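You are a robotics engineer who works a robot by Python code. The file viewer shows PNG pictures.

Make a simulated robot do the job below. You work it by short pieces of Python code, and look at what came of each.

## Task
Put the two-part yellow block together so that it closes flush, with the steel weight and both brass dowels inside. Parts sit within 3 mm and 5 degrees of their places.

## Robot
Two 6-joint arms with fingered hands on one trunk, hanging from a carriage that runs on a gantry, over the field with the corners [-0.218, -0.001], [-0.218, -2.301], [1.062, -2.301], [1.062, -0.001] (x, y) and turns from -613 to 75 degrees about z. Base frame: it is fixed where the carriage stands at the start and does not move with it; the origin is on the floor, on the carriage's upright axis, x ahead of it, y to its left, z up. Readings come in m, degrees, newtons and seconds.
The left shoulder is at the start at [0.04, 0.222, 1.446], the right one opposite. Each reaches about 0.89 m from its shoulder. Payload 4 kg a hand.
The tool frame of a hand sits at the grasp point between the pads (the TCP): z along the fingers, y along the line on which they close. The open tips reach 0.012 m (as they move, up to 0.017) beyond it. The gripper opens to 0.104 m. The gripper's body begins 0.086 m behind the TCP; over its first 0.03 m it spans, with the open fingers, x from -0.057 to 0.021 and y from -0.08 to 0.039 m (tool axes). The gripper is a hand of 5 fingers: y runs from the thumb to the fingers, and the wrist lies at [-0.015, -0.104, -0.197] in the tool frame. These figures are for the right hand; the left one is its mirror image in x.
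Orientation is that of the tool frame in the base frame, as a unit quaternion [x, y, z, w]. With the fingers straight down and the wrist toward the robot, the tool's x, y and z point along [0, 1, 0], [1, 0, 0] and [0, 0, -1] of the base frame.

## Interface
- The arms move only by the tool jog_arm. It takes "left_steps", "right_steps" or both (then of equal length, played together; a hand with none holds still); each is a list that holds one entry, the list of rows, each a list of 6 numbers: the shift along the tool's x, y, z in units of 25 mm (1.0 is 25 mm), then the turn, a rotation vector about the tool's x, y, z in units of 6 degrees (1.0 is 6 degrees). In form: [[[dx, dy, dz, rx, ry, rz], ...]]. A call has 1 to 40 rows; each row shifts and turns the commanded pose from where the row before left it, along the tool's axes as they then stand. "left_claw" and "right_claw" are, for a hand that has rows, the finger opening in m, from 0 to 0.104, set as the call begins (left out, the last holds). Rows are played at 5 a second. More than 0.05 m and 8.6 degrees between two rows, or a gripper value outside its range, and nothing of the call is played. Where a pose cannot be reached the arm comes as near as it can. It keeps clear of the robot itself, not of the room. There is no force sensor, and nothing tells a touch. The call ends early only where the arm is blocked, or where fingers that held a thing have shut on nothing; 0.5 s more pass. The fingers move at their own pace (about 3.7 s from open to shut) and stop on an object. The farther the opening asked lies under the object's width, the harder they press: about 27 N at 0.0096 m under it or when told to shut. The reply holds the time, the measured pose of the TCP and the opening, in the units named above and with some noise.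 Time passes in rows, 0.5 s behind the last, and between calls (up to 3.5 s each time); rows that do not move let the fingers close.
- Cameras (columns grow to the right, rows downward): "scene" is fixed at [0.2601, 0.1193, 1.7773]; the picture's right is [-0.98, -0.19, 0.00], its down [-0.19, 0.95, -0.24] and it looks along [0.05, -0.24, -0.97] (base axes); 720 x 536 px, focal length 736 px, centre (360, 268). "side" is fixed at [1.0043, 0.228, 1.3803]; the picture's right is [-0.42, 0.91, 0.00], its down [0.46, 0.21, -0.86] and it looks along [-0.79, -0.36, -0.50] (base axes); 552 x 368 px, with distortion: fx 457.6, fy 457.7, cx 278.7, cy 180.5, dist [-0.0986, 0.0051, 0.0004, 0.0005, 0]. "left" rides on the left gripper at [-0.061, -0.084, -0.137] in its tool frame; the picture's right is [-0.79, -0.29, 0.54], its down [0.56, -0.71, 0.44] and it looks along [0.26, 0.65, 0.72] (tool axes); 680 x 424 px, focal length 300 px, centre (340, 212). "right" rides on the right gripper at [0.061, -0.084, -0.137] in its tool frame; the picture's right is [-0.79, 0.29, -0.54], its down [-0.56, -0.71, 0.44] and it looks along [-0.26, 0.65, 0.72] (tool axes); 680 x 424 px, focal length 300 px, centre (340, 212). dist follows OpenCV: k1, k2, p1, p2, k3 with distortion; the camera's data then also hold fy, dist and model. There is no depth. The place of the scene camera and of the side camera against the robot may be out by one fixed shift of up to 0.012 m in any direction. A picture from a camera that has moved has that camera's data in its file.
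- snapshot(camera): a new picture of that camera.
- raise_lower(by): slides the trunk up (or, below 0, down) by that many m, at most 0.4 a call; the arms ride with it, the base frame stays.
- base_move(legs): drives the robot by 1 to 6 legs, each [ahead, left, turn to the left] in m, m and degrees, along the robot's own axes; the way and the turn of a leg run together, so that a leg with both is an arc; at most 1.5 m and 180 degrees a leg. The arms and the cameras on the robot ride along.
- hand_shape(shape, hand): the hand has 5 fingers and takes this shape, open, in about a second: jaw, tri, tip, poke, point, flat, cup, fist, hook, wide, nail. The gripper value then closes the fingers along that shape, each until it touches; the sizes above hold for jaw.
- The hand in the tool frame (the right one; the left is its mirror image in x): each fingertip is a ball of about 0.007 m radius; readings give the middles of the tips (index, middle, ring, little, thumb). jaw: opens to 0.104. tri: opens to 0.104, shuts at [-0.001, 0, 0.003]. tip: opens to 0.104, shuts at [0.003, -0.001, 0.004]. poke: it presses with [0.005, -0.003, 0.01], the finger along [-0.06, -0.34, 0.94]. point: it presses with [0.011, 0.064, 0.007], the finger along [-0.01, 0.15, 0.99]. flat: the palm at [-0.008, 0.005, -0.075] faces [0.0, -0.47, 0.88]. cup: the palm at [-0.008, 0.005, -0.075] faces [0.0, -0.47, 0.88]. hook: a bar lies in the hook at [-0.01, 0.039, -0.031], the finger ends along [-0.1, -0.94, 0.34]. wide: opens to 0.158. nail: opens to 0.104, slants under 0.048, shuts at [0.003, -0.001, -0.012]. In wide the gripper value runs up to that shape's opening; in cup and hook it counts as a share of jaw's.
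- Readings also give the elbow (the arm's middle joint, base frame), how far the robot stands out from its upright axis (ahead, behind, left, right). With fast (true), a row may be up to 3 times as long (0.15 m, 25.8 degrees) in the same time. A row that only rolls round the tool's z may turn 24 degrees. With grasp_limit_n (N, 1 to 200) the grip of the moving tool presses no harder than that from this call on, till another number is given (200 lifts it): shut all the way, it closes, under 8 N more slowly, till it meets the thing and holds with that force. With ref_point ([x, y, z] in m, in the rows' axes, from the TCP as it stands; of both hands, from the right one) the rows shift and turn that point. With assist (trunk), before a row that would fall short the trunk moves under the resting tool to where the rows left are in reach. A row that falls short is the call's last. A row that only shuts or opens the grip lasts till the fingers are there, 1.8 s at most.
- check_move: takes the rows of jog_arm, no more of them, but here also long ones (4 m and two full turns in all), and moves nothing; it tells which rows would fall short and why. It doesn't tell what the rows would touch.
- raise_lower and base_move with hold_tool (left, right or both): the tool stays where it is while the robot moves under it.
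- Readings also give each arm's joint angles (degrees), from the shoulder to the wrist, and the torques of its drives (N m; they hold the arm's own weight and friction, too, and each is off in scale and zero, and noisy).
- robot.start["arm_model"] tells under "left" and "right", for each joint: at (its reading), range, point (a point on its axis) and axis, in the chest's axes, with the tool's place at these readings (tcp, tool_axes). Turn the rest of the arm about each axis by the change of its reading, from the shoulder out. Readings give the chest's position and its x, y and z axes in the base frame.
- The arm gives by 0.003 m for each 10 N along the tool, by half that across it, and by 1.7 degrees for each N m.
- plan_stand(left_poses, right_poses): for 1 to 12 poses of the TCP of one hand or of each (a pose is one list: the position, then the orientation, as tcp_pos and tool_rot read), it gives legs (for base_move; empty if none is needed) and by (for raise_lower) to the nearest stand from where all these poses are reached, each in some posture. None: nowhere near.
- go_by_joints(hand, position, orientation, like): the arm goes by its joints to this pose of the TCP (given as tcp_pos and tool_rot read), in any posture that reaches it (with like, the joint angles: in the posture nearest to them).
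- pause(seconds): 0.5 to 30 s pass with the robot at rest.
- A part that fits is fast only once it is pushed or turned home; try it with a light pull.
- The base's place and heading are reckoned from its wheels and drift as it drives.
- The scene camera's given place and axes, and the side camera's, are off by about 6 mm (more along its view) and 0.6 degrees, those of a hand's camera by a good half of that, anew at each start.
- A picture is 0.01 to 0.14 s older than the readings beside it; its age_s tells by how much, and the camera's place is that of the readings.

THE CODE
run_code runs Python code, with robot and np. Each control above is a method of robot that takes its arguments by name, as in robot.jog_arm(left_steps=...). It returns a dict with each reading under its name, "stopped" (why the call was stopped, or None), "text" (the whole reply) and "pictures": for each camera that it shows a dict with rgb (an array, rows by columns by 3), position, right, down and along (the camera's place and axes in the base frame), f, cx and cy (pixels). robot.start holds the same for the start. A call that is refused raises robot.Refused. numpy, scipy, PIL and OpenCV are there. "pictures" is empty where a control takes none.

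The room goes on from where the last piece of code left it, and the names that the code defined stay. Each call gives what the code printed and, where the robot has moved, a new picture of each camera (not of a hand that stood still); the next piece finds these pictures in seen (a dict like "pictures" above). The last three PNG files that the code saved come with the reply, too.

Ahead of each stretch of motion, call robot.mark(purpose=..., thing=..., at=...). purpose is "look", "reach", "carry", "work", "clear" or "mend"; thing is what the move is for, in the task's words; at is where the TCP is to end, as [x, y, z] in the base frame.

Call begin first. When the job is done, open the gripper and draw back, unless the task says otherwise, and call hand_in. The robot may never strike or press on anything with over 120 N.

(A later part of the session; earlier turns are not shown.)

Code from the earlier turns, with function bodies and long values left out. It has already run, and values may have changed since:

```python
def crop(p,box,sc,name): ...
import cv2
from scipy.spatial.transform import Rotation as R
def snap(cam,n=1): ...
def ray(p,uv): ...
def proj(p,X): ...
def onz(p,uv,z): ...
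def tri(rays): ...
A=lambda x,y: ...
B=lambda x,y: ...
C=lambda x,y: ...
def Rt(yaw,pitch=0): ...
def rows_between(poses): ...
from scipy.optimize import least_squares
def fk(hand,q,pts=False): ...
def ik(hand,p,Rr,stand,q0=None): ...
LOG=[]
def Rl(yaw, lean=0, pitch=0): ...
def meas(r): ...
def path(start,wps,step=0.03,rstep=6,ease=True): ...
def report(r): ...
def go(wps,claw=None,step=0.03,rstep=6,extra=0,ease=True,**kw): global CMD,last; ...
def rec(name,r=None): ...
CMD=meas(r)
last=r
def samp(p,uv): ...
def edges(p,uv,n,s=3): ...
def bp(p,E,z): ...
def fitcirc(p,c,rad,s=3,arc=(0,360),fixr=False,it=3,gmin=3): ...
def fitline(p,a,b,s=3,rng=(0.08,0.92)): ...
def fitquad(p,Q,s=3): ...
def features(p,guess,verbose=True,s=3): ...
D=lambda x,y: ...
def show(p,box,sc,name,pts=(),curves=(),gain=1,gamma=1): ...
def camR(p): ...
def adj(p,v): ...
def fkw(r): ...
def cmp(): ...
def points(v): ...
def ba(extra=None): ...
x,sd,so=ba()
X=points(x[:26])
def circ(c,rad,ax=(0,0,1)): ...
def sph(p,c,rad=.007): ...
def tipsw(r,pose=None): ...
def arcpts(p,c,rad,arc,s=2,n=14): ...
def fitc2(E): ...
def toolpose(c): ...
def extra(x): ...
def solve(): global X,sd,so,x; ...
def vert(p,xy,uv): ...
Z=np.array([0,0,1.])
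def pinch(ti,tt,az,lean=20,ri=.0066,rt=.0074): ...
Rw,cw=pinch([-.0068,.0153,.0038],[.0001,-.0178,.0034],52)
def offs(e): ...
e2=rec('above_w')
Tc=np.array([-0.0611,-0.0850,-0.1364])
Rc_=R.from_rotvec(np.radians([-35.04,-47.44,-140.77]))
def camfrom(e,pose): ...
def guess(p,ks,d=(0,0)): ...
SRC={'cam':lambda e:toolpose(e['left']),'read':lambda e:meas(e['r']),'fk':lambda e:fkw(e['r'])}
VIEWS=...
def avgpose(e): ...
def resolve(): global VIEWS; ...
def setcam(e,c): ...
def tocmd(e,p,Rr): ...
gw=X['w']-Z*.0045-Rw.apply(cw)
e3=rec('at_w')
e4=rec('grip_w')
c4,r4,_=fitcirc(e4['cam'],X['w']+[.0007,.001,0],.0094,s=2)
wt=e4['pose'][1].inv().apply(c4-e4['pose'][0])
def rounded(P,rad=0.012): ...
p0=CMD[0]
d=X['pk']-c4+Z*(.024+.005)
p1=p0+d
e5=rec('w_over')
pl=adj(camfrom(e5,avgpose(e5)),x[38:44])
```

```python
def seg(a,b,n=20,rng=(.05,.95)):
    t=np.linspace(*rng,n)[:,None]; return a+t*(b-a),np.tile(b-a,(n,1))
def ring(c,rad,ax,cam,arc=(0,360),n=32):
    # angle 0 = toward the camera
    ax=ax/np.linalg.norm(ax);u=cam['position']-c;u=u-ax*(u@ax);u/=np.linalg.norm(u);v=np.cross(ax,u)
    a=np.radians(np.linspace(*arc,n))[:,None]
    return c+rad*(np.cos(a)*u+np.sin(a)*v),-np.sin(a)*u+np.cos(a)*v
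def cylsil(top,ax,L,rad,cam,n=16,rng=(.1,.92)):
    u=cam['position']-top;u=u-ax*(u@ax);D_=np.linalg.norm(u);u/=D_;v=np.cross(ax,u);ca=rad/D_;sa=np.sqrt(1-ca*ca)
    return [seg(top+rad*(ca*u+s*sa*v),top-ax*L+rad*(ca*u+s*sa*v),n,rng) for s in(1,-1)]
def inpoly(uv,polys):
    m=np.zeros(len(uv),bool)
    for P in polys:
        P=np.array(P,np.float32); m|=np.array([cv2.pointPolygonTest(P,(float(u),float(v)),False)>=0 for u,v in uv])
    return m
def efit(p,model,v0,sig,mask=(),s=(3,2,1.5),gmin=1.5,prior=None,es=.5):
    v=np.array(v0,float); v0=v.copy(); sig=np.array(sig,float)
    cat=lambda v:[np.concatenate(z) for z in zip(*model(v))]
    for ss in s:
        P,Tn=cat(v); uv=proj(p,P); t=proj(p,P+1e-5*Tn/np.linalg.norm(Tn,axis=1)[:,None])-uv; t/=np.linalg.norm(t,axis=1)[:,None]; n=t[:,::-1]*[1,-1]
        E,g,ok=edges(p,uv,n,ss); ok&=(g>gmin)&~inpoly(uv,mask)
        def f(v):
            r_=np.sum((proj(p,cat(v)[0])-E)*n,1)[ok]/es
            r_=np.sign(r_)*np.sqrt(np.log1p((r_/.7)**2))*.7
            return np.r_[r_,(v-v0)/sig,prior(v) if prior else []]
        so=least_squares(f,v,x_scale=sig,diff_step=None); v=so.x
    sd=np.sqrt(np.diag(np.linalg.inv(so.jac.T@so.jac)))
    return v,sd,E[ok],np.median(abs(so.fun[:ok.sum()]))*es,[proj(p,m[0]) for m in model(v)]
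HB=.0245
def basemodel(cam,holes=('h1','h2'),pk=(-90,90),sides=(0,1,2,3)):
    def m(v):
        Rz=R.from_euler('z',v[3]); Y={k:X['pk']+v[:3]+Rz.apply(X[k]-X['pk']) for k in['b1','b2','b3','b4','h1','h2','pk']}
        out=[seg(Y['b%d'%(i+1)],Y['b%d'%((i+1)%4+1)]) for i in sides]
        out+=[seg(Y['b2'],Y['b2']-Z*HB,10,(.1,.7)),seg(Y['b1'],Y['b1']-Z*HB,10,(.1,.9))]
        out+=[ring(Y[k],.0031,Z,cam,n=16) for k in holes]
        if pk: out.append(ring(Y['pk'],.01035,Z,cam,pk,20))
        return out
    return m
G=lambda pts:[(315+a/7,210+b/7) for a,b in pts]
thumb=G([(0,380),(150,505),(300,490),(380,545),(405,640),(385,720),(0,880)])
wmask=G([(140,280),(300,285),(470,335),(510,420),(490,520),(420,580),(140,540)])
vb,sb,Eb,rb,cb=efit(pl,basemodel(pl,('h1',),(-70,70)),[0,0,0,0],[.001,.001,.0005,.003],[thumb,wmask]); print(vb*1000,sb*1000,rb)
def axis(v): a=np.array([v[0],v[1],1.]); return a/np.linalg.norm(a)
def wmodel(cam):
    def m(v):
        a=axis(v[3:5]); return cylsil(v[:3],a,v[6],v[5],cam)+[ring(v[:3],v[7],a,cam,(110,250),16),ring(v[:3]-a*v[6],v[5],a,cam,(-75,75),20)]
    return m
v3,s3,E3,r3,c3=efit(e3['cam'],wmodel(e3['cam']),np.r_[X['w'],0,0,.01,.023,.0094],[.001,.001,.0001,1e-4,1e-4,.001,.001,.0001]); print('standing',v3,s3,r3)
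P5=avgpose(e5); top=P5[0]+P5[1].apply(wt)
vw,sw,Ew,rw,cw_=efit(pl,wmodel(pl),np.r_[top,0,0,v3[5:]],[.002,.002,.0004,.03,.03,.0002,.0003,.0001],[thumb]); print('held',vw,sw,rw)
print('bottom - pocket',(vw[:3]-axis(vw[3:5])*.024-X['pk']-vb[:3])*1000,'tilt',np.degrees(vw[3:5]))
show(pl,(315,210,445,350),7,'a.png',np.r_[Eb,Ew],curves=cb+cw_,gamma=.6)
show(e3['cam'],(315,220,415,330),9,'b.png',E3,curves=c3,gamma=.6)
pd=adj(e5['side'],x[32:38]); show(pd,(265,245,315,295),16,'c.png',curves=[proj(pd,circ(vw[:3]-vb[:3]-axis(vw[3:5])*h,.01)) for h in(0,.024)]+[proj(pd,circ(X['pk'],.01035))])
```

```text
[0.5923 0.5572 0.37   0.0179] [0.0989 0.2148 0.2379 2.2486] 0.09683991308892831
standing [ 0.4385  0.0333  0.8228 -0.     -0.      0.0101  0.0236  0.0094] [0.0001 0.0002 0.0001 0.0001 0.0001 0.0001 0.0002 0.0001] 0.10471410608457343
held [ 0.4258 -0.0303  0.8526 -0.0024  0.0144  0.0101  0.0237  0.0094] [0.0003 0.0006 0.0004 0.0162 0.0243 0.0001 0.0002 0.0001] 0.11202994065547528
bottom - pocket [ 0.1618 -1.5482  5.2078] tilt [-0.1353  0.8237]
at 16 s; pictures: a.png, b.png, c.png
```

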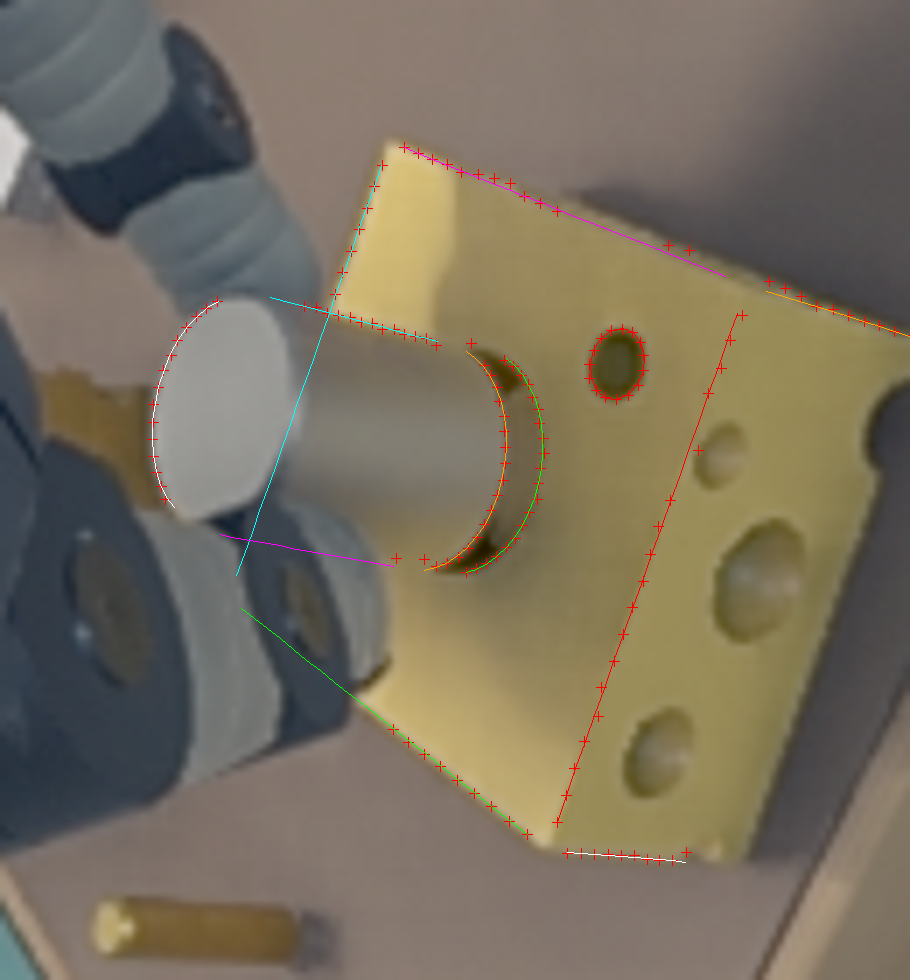

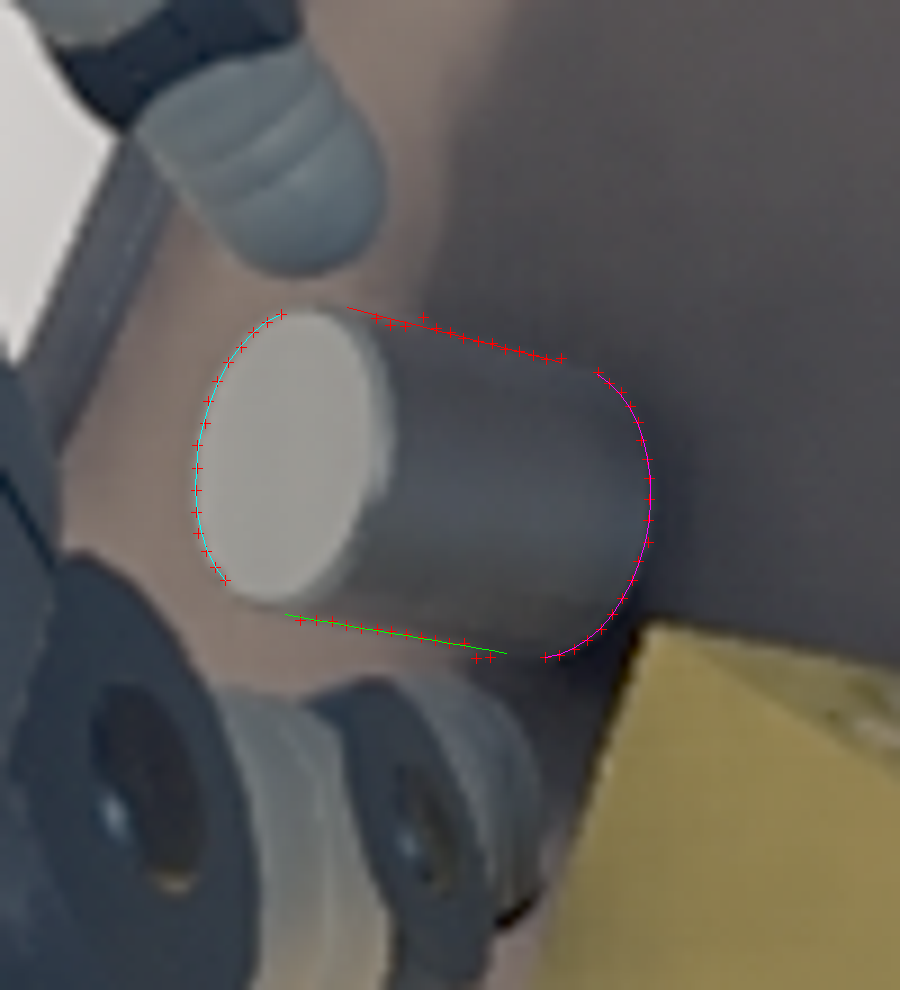

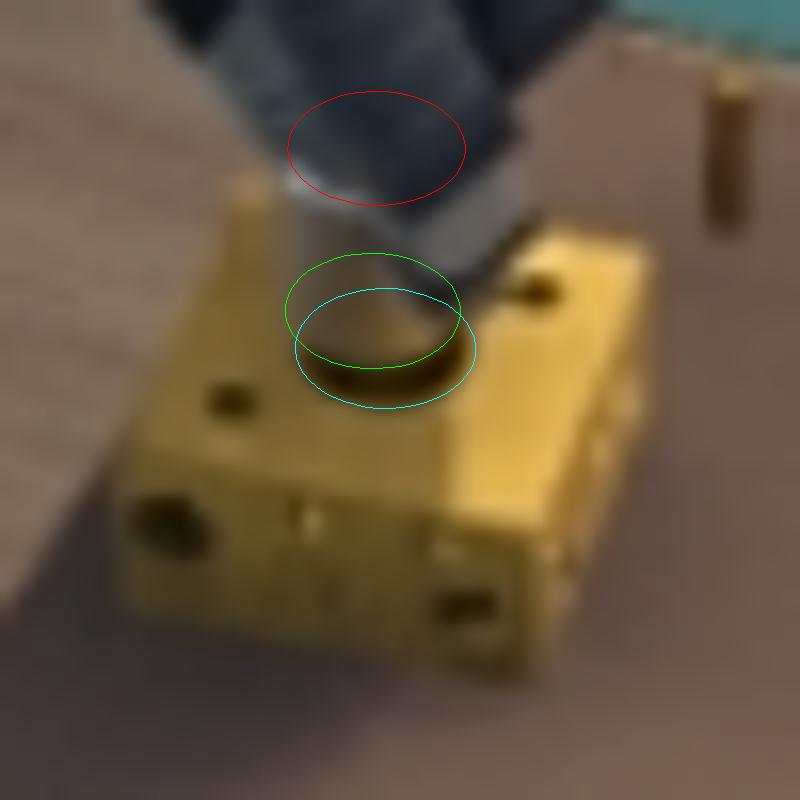

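```python
go([(CMD[0]+[-.0001,.0014,-.004],Rw)],step=.003)
e6=rec('w_rim')
def wcheck(e,vw_prev,P_prev):
    pl=adj(camfrom(e,avgpose(e)),x[38:44])
    vb,sb,Eb,rb,cb=efit(pl,basemodel(pl,('h1',),None),[0,0,0,0],[.001,.001,.0004,.003],[thumb,wmask]); print('base',vb*1000,rb)
    P=avgpose(e); top=P[0]+P[1].apply(P_prev[1].inv().apply(vw_prev[:3]-P_prev[0]))
    vw,sw,Ew,rw,cw_=efit(pl,wmodel(pl),np.r_[top,0,0,v3[5:]],[.002,.002,.0003,.03,.03,.0002,.0003,.0001],[thumb],s=(1.5,1.2)); print('held',vw,rw)
    print('bottom - pocket',(vw[:3]-axis(vw[3:5])*.024-X['pk']-vb[:3])*1000,'tilt',np.degrees(vw[3:5]))
    show(pl,(315,210,445,350),7,'a.png',curves=cb+cw_,gamma=.6)
    pd=adj(e['side'],x[32:38]); show(pd,(265,245,315,295),16,'c.png',curves=[proj(pd,circ(X['pk'],.01035))])
    return vw,P,vb
vw6,P6,vb6=wcheck(e6,vw,P5)
```

```text
t 16.3 stopped None tcp [ 0.4239 -0.0295  0.8479] err mm [ 0.34 -0.74 -0.99] rot err [-0.48  0.23 -0.09] open 0.0161
 tips [[-0.0069, 0.0143, 0.0043], [0.0098, -0.0034, -0.0581], [0.0267, -0.0048, -0.0663], [0.0429, -0.007, -0.0712], [-0.0006, -0.0152, 0.0027]] q [-11.6, -1.6, 0.0, 85.4, -47.6, -54.8, 49.0] tau [5.66, 0.46, -0.32, 6.25, -1.34, 0.29, 0.0] chest [0.275, -0.5278, 1.4473]
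base [ 0.68    0.8083  0.1158 -0.7193] 0.10183349484337166
held [ 0.4254 -0.0292  0.8492  0.0045  0.0127  0.0101  0.0237  0.0094] 0.10773934215249723
bottom - pocket [-0.4302 -0.6621  2.1111] tilt [0.259  0.7277]
at 16 s; pictures: scene, left, side, a.png, c.png
```

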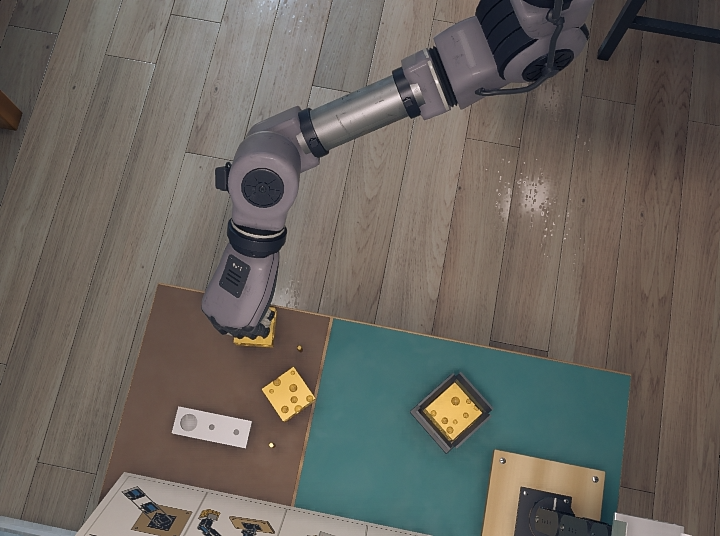

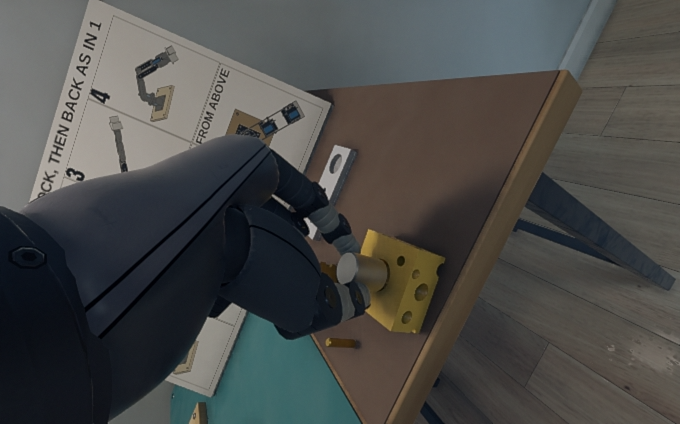

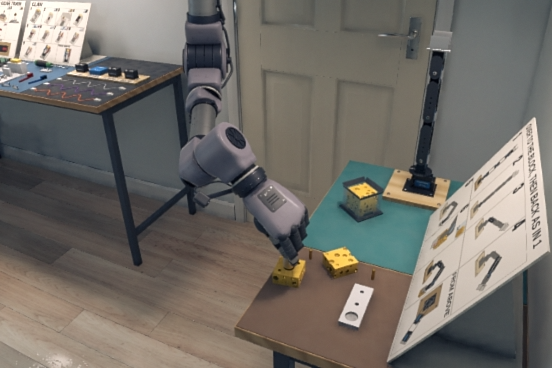

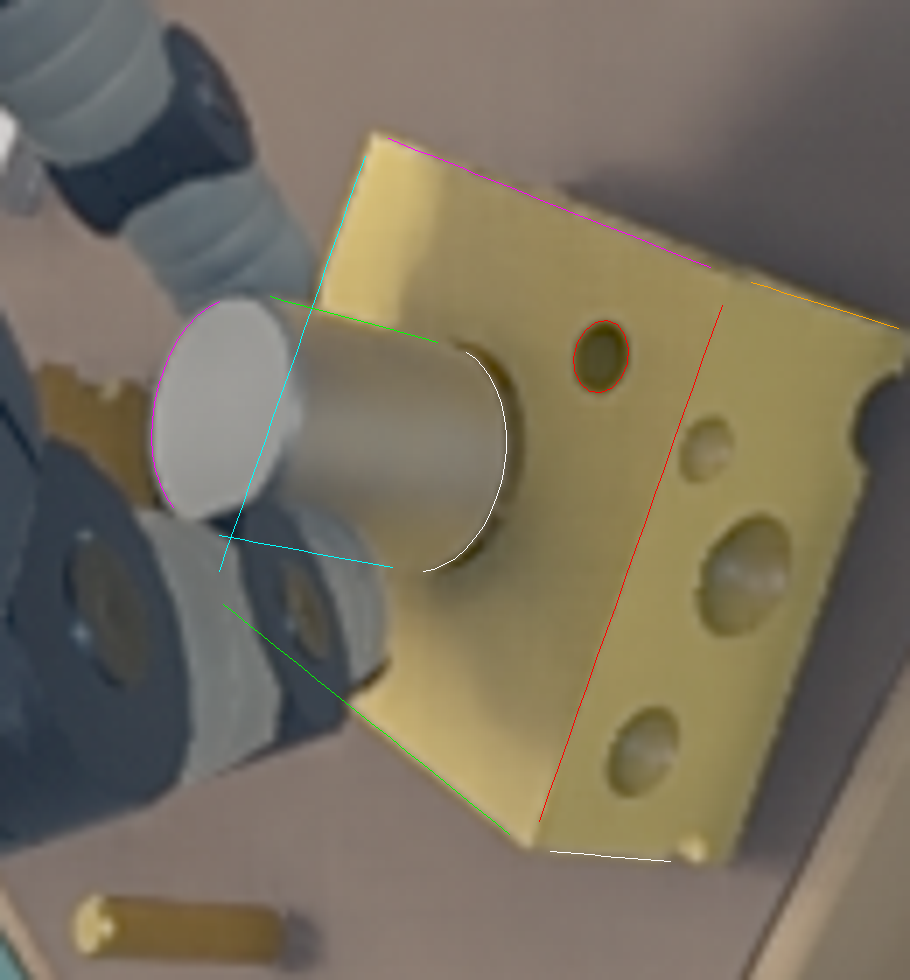

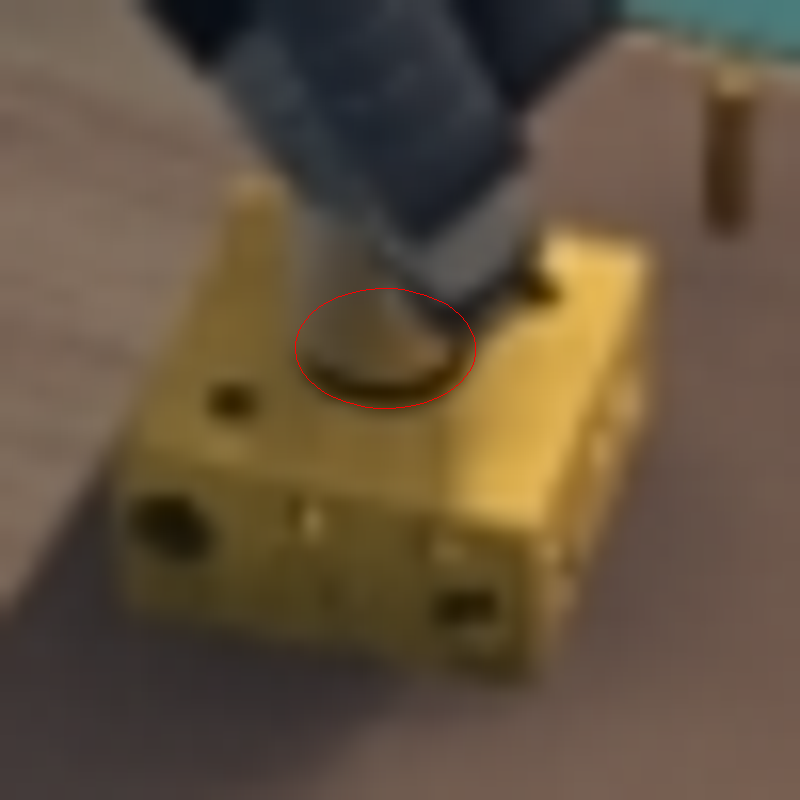

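```python
p=CMD[0]
go([(p+[.0003,.0003,-.0015],Rw),(p+[.0003,.0003,-.006],Rw)],step=.002)
e7=rec('w_in')
vw7,P7,vb7=wcheck(e7,vw6,P6)
```

```text
t 17.5 stopped None tcp [ 0.4231 -0.0278  0.8413] err mm [-0.76  0.66 -1.59] rot err [-0.37  0.2  -0.1 ] open 0.0157
 tips [[-0.0069, 0.0143, 0.0043], [0.0098, -0.0034, -0.0581], [0.0267, -0.0048, -0.0663], [0.0429, -0.007, -0.0712], [-0.0006, -0.0152, 0.0027]] q [-11.4, -1.4, 0.0, 83.7, -48.2, -53.8, 50.3] tau [5.12, -0.41, -0.6, 6.79, -1.51, 0.28, 0.01] chest [0.2754, -0.5276, 1.4468]
base [ 0.1935  0.9887  0.0598 -0.5327] 0.15899617564682944
held [ 0.4252 -0.0277  0.8417  0.0212  0.0181  0.0102  0.0236  0.0094] 0.16819196843581755
bottom - pocket [-0.5966  0.5841 -5.3914] tilt [1.2162 1.0365]
at 18 s; pictures: scene, left, side, a.png, c.png
```

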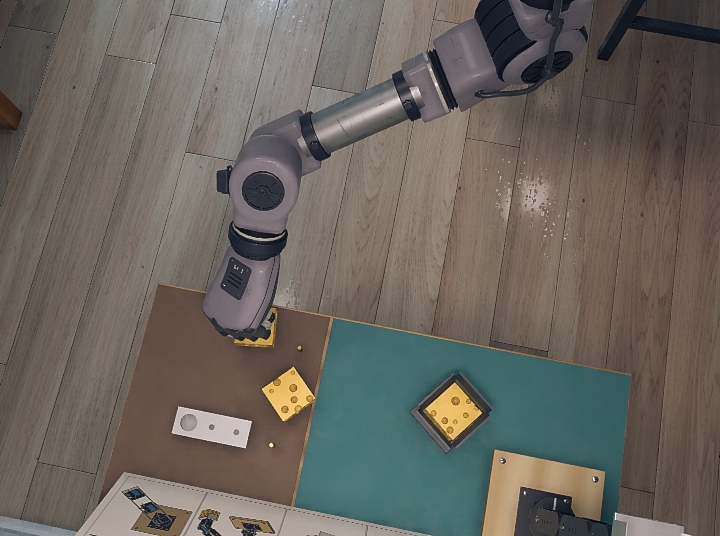

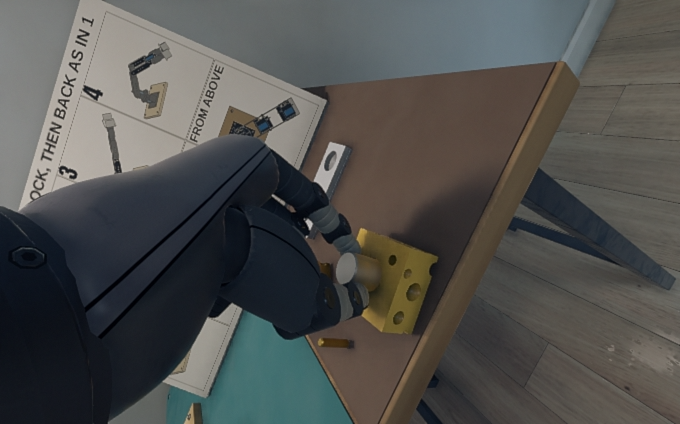

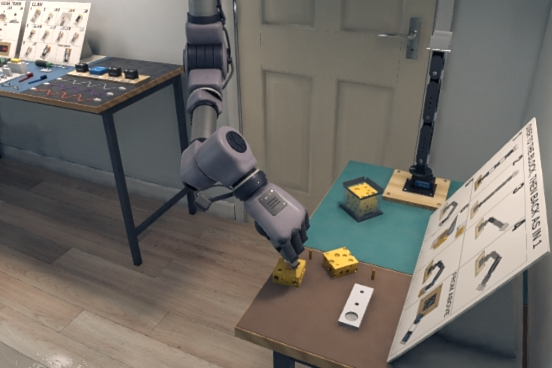

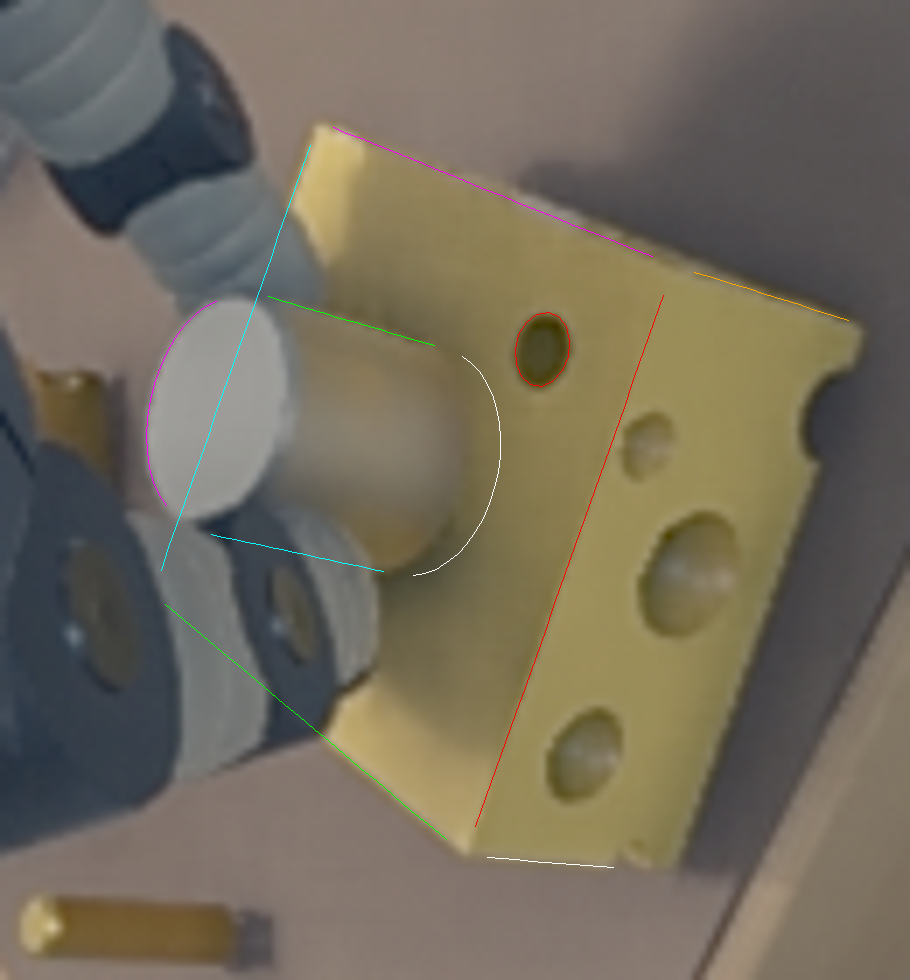

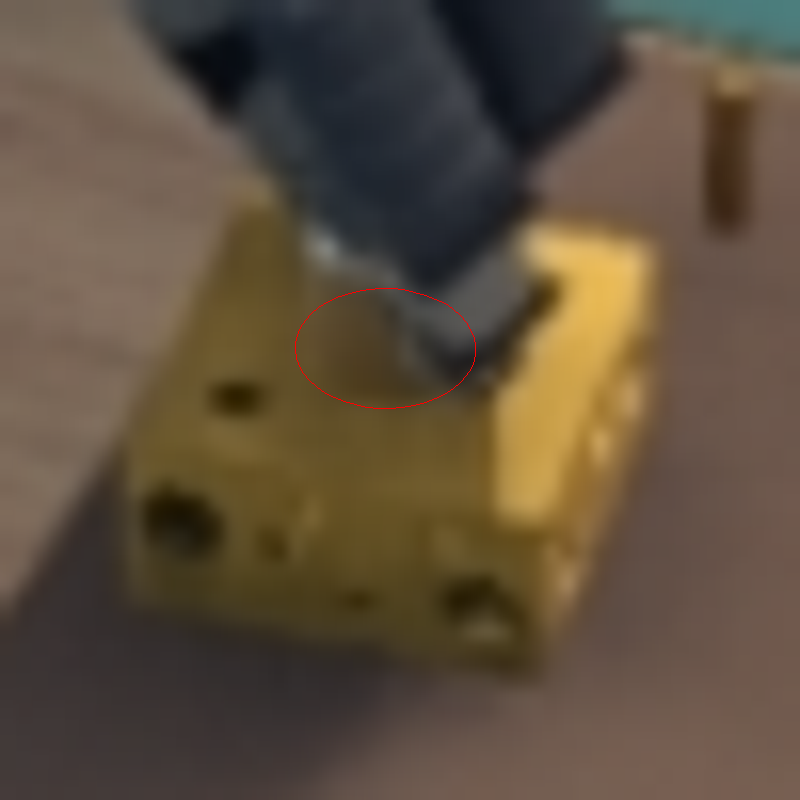

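```python
go([(CMD[0]+[0,-.0002,-.0055],Rw)],step=.003)
robot.mark(purpose='clear',thing='steel weight',at=[float(v) for v in CMD[0]+Z*.02])
go([],claw=0.026,extra=1)
e8=rec('w_released')
vw8,P8,vb8=wcheck(e8,vw7,P7)
```

```text
t 18.6 stopped None tcp [ 0.4228 -0.0293  0.8379] err mm [-1.06 -0.64  0.51] rot err [-0.26  0.18 -0.12] open 0.0154
 tips [[-0.0069, 0.0143, 0.0043], [0.0098, -0.0034, -0.0581], [0.0267, -0.0048, -0.0663], [0.0429, -0.007, -0.0712], [0.001, -0.015, 0.0029]] q [-11.2, -1.5, 0.0, 82.8, -48.8, -53.2, 51.2] tau [4.69, 0.43, 0.02, 5.46, -0.9, 0.28, -0.02] chest [0.2753, -0.5274, 1.4469]
t 20.1 stopped None tcp [ 0.4226 -0.0292  0.8387] err mm [-1.26 -0.54  1.31] rot err [-0.37  0.22 -0.13] open 0.0262
 tips [[-0.0065, 0.021, 0.0057], [0.0102, -0.0037, -0.0517], [0.0265, -0.0067, -0.0597], [0.0416, -0.0095, -0.0661], [0.0004, -0.0213, 0.0028]] q [-11.1, -1.4, 0.0, 82.8, -48.7, -53.2, 51.1] tau [3.19, -0.63, -0.2, 5.22, -0.68, 0.08, -0.01] chest [0.2755, -0.5273, 1.4469]
base [-0.8483  0.7161  0.1039  2.7086] 0.11927168530083071
held [ 0.4267 -0.0283  0.8388  0.0282  0.014   0.0101  0.0234  0.0094] 0.31009814247719897
bottom - pocket [ 1.7506  0.3962 -8.2713] tilt [1.613  0.8034]
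at 20 s; pictures: scene, left, side, a.png, c.png
```

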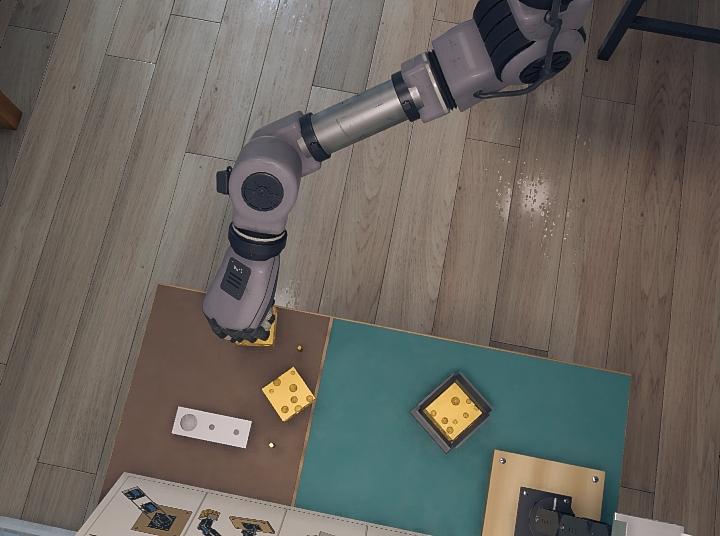

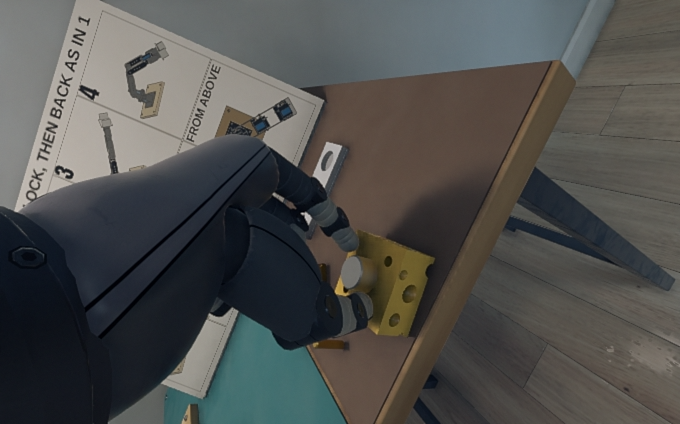

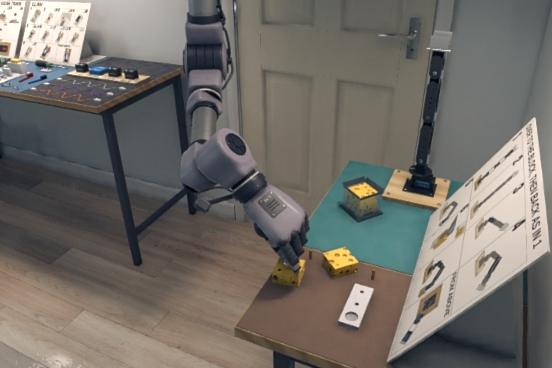

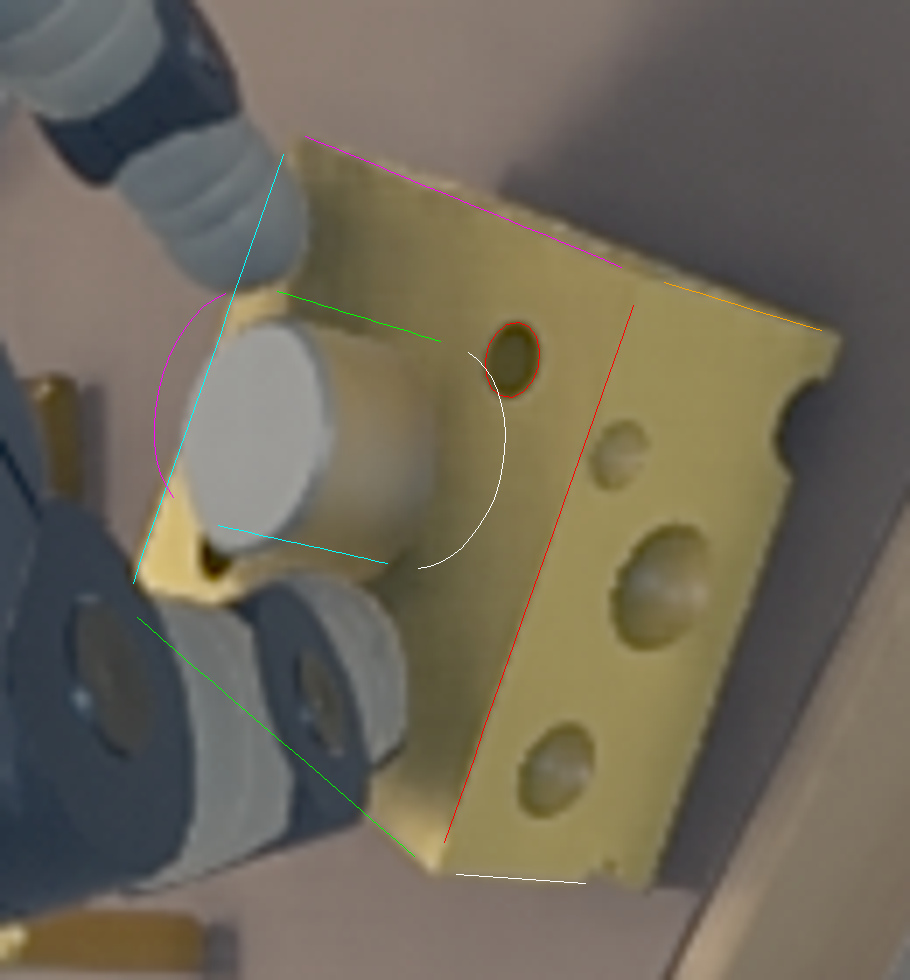

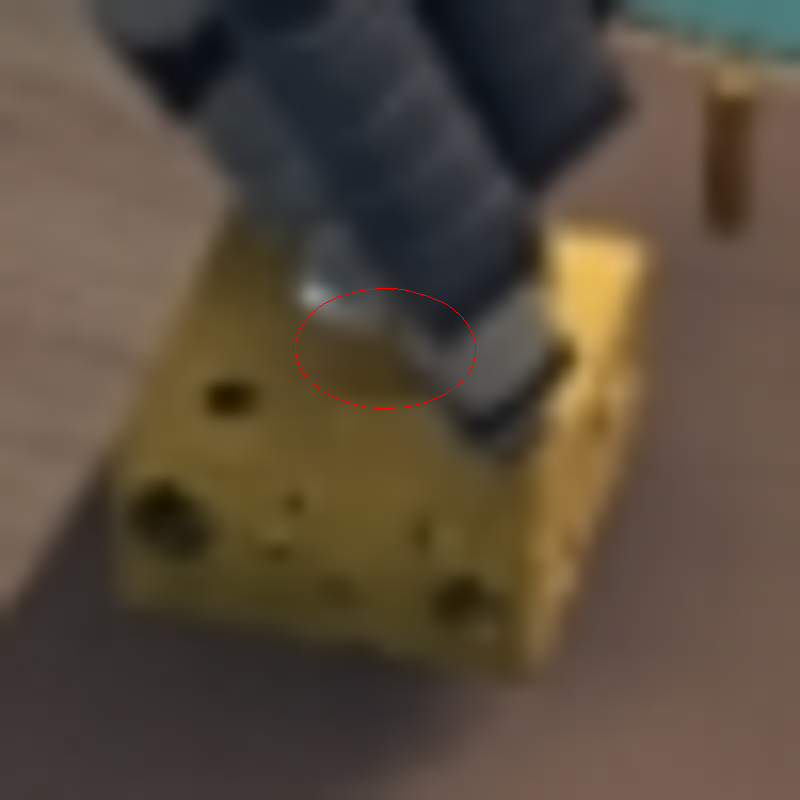

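```python
def dmodel(cam,top=True,bot=True,rng=(.15,.9)):
    def m(v):
        a=axis(v[3:5]); o=cylsil(v[:3],a,v[6],v[5],cam,rng=rng)
        if top:o.append(ring(v[:3]-a*.0003,v[5],a,cam,(115,245),8))
        if bot:o.append(ring(v[:3]-a*v[6],v[5],a,cam,(-65,65),8))
        return o
    return m
for e in LOG[1:]:
    print(e['name'].ljust(10),*[(nm,((s(e)[0]-e['cmd'][0])*1000).round(1)) for nm,s in SRC.items()])
for e in (e5,e6,e7):
    pl=adj(camfrom(e,avgpose(e)),x[38:44])
    v,s_,E,r_,c=efit(pl,dmodel(pl),np.r_[X['d1'],0,0,.0026,.023],[.002,.002,.0003,1e-4,1e-4,.001,.002]); print(e['name'],v*1000,r_)
show(pl,(305,325,365,360),16,'a.png',E,c,gamma=.6)
# static texture (sign board, plate, table corner) tracked between the close views
def track(ea,eb):
    pa=adj(camfrom(ea,avgpose(ea)),x[38:44]);pb=adj(camfrom(eb,avgpose(eb)),x[38:44])
    return pa,pb
show(e6['left'],(315,325,375,360),16,'b.png',gamma=.6)
```

```text
hover_w    ('cam', array([-1.7,  0.1, -0.7])) ('read', array([-1.5, -1. , -0.7])) ('fk', array([-1.3, -1. , -0.8]))
above_w    ('cam', array([-0.7, -0.5, -1.2])) ('read', array([-0.9,  0.2, -1.2])) ('fk', array([-1. , -0.6, -0.7]))
at_w       ('cam', array([-0. , -1. , -0.8])) ('read', array([-0.9, -0.7, -1. ])) ('fk', array([-1.2, -1.2, -0.9]))
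grip_w     ('cam', array([-0. , -1. , -0.6])) ('read', array([-0.9, -0.7, -1. ])) ('fk', array([-0.7, -1. , -0.3]))
w_over     ('cam', array([-0.7, -0.4,  0.3])) ('read', array([ 0.2, -0.7, -0.9])) ('fk', array([-0.7, -0.6, -0.3]))
w_rim      ('cam', array([-1.3, -0.9,  1.4])) ('read', array([ 0.3, -0.7, -1. ])) ('fk', array([-1. , -0.9,  0.6]))
w_in       ('cam', array([-0.4, -0.2, -1. ])) ('read', array([-0.8,  0.7, -1.6])) ('fk', array([-1.8, -0.8, -1.4]))
w_released ('cam', array([-0.6,  0.3,  1.2])) ('read', array([-1.3, -0.5,  1.3])) ('fk', array([0.4, 0.4, 1.8]))
w_over [361.2705 -10.5185 822.0519   0.0005   0.0003   2.9797  22.9685] 0.0988904660920676
w_rim [361.4664 -10.3584 822.0534   0.0006   0.0004   2.9889  23.1067] 0.09912465982089413
w_in [362.1243 -10.5353 822.0374   0.0004   0.0003   2.9112  23.1993] 0.10104886919031172
at 20 s; pictures: a.png, b.png
```

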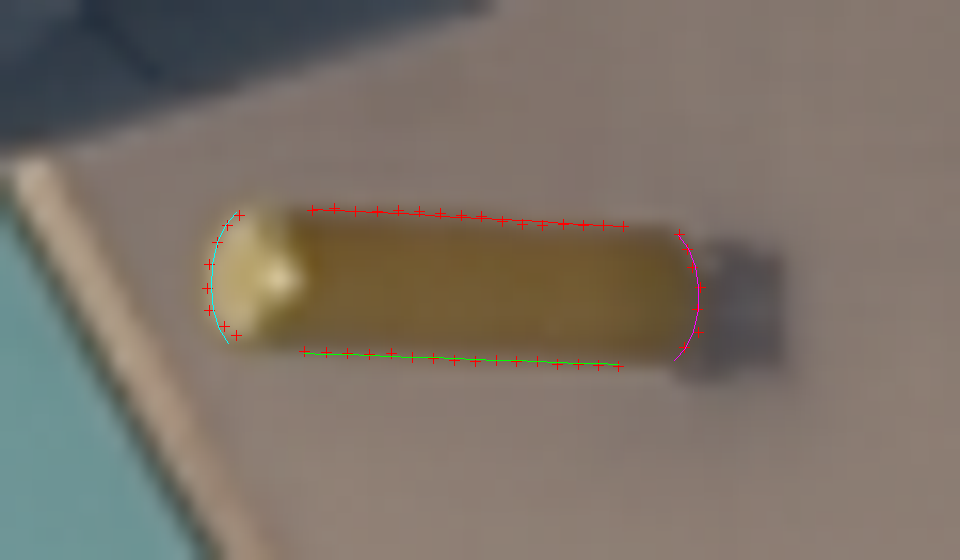

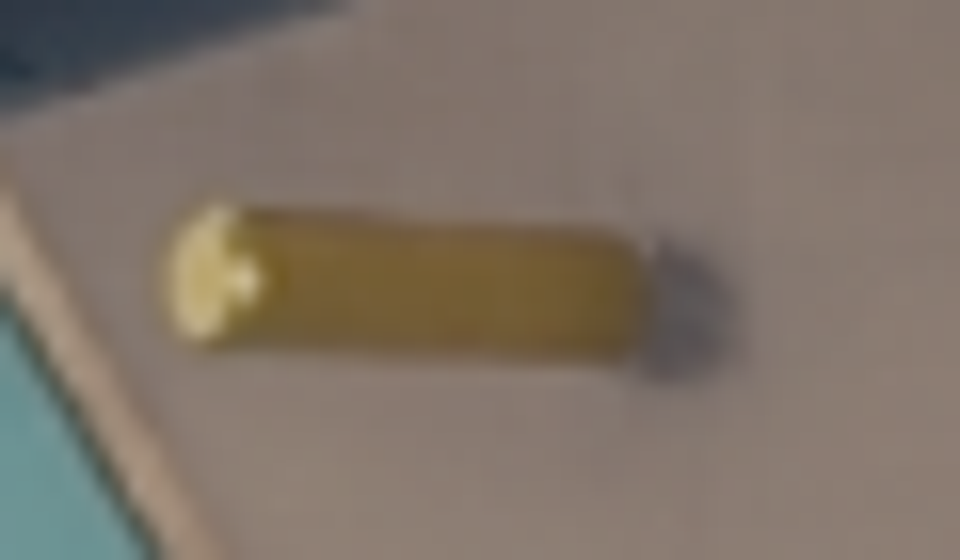

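```python
print('held weight centre in tool',P5[1].inv().apply(vw[:3]-Z*.0045-P5[0]))
Rd,cd=pinch([-.0062,.0092,.0042],[0,-.0100,.0029],50,ri=.0060,rt=.0080); print(cd,Rd.inv().apply(-Z),np.degrees((Rd*Rw.inv()).as_rotvec()))
OFF=np.array([-.0008,-.0006,-.0008])
d1=np.array([.3615,-.0108,.822])
gd=d1-Z*.0045-Rd.apply(cd); print(gd)
robot.mark(purpose='reach',thing='first brass dowel',at=[float(v) for v in gd])
p0=CMD[0]; mid=np.r_[(p0[:2]*.7+gd[:2]*.3),p0[2]+.022]
go([(p,Rw) for p in rounded([p0,p0+Z*.022,mid],.008)],step=.014)
pts=rounded([mid,np.r_[gd[:2]-OFF[:2],mid[2]-.004],gd-OFF+Z*.02],.015)
go([(p,Rd) for p in pts],claw=0.014,step=.014)
e9=rec('above_d1')
pl=adj(camfrom(e9,avgpose(e9)),x[38:44])
v,s_,E,r_,c=efit(pl,dmodel(pl),np.r_[d1,0,0,.003,.0231],[.002,.002,.0003,1e-4,1e-4,.0002,.001]); print(v*1000,r_)
show(pl,(315,190,465,330),7,'a.png',E,c+[sph(pl,t) for t in tipsw(last,avgpose(e9))],gamma=.6)
```

```text
held weight centre in tool [-0.0035  0.0011  0.0037]
[-0.0034  0.0005  0.0036] [-0.3069 -0.1626  0.9377] [ 3.6737 -3.2748  2.7214]
[ 0.3591 -0.0111  0.8218]
t 20.9 stopped stopped in row 3 (left hand): the held thing left the tool; the commanded pose is now the measured one tcp [ 0.419  -0.0288  0.8566] err mm [14.58 -5.41 -2.79] rot err [-0.37  0.22 -0.13] open 0.0259
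 tips [[-0.0066, 0.0199, 0.0048], [0.0093, -0.004, -0.0464], [0.0264, -0.0069, -0.055], [0.0418, -0.0101, -0.062], [0.0004, -0.0213, 0.0028]] q [-12.5, -1.3, 0.0, 87.8, -46.5, -55.7, 47.7] tau [5.17, 0.41, -0.37, 6.07, -1.38, 0.31, -0.06] chest [0.2753, -0.5275, 1.4468]
t 22.5 stopped None tcp [ 0.3739 -0.0164  0.8398] err mm [14.05 -5.91 -2.85] rot err [-0.28  0.38 -0.26] open 0.0157
 tips [[-0.0069, 0.0129, 0.0043], [0.0093, -0.004, -0.0464], [0.0264, -0.0069, -0.055], [0.0421, -0.0094, -0.0615], [0.0005, -0.0152, 0.0029]] q [-18.2, 3.3, 0.0, 86.1, -50.8, -50.1, 61.2] tau [2.83, 1.13, -0.23, 6.14, -1.31, 0.18, 0.0] chest [0.2754, -0.5275, 1.4468]
[362.3072 -10.8176 821.98     0.0006   0.0002   2.8809  22.8928] 0.15817361883657702
at 23 s; pictures: scene, left, side, a.png
```

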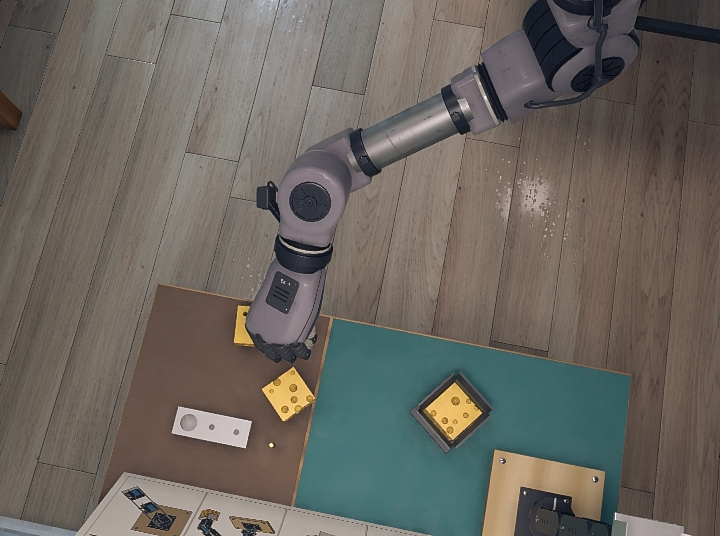

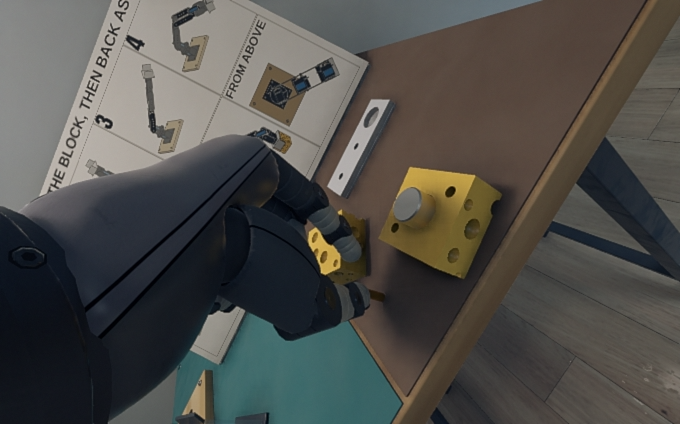

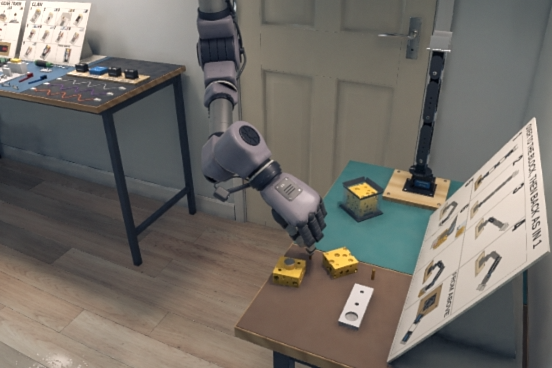

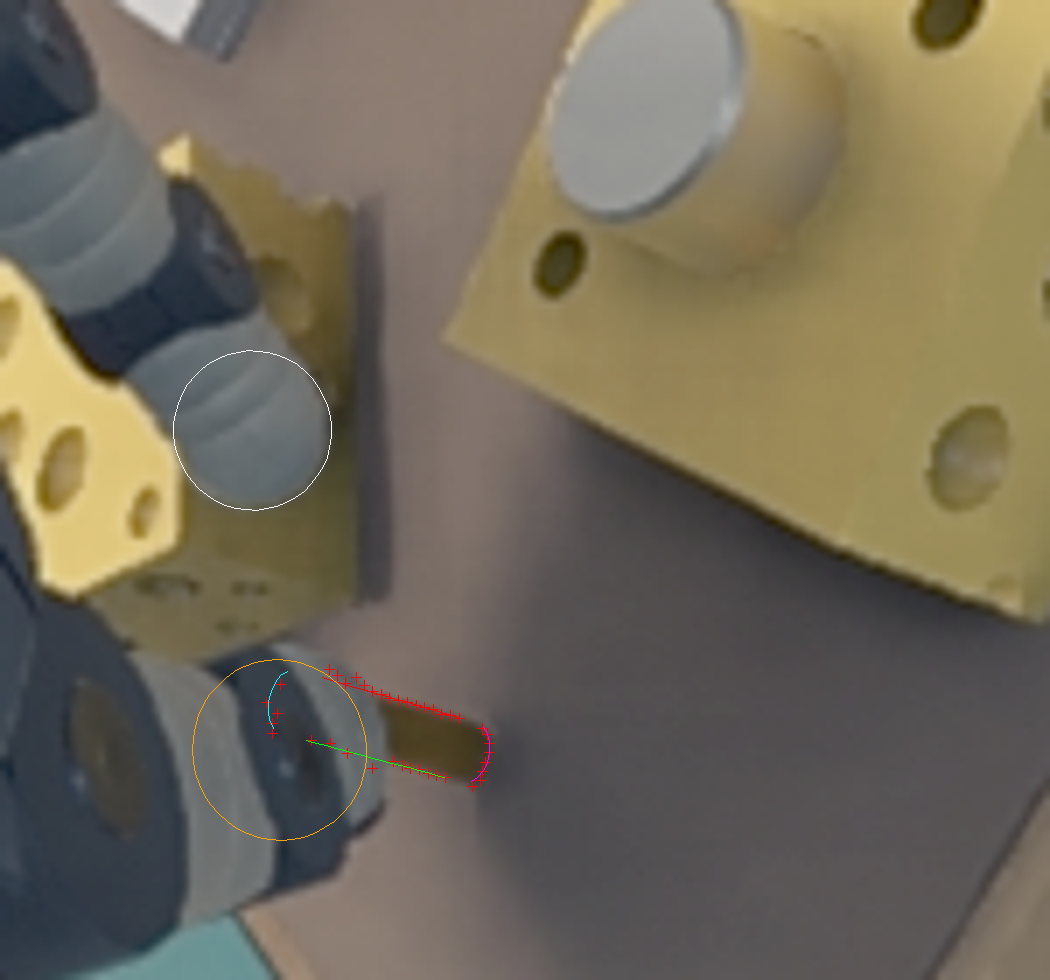

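```python
Rs=R.from_rotvec(np.radians([-.37,.22,-.13]))
CMD=(np.array([.419,-.0288,.8566])+Rs.apply(CMD[0]-mid),Rs*CMD[1]); e9['cmd']=CMD
print((avgpose(e9)[0]-CMD[0])*1000,np.degrees((avgpose(e9)[1]*CMD[1].inv()).as_rotvec()))
class Stopped(Exception): pass
def go(wps,claw=None,step=0.03,rstep=6,extra=0,ease=True,pre=0,**kw):
    global CMD,last
    ps=path(CMD,wps,step,rstep,ease) if wps else [CMD]
    rows=[[0.0]*6]*pre+rows_between(ps)+[[0.0]*6]*extra
    if claw is not None: kw['left_claw']=claw
    r=robot.jog_arm(left_steps=[rows],**kw); CMD=ps[-1]; last=r; report(r)
    if r['stopped']:
        CMD=meas(r); raise Stopped(r['stopped'])
    return r
def cam_of(e): return adj(camfrom(e,avgpose(e)),x[38:44])
thumb9=[(315+a/7,190+b/7) for a,b in [(0,550),(200,650),(300,635),(370,690),(395,760),(385,830),(0,980)]]
v,s_,E,r_,c=efit(pl,dmodel(pl,top=False),np.r_[d1,0,0,.003,.0231],[.002,.002,.0002,1e-4,1e-4,.0002,.0001],[thumb9]); print(v*1000,r_)
vb,sb,Eb,rb,cb=efit(pl,basemodel(pl,pk=None),[0,0,0,0],[.002,.002,.0004,.03]); print('base',vb*1000,rb)
for h in(.0105,.0115,.0125): print(h,(fitcirc(pl,X['pk']+vb[:3]+Z*h,.0094,s=2)[0]-X['pk']-vb[:3])*1000)
d1=np.array([.3620,-.0107,.822]); gd=d1-Z*.0045-Rd.apply(cd)
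OFF=avgpose(e9)[0]-CMD[0]
go([(gd-OFF+Z*.017,Rd)],step=.008,claw=0.0125)
e10=rec('over_d1'); pl=cam_of(e10)
v,s_,E,r_,c=efit(pl,dmodel(pl),np.r_[d1,0,0,.003,.0231],[.002,.002,.0002,1e-4,1e-4,.0002,.0003]); print(v*1000,r_)
P=avgpose(e10); print('pinch centre world',P[0]+P[1].apply(cd),'off',(P[0]-CMD[0])*1000)
show(pl,(325,230,415,320),11,'a.png',E,c+[sph(pl,t) for t in tipsw(last,P)],gamma=.6)
```

```text
[-1.0036 -0.0911 -0.0316] [ 0.0217  0.1346 -0.1146]
[362.1887 -10.6211 821.9962   0.0001   0.0001   2.8745  23.1009] 0.08671521868009287
base [ 0.458   1.4012 -0.1805 -1.6147] 0.09617389791891696
0.0105 [ 0.0471  1.8367 10.5   ]
0.0115 [ 0.0228  0.6772 11.5   ]
0.0125 [-0.004  -0.4774 12.5   ]
t 23.6 stopped None tcp [ 0.3603 -0.0104  0.8401] err mm [-0.25  0.5   1.22] rot err [-0.22 -0.16  0.16] open 0.011
 tips [[-0.0068, 0.012, 0.0041], [0.0093, -0.004, -0.0464], [0.0264, -0.0069, -0.055], [0.042, -0.0098, -0.062], [-0.0002, -0.0142, 0.0027]] q [-19.6, 5.1, 0.0, 86.6, -49.9, -49.5, 62.9] tau [3.05, 2.8, -0.15, 5.68, -1.1, 0.06, -0.05] chest [0.2755, -0.5275, 1.4468]
[362.296   -9.9879 822.0181   0.0007   0.0005   2.8989  23.2585] 0.09994026660298856
pinch centre world [ 0.3629 -0.0104  0.8353] off [-0.1312  0.2675  0.7303]
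at 24 s; pictures: scene, left, side, a.png
```

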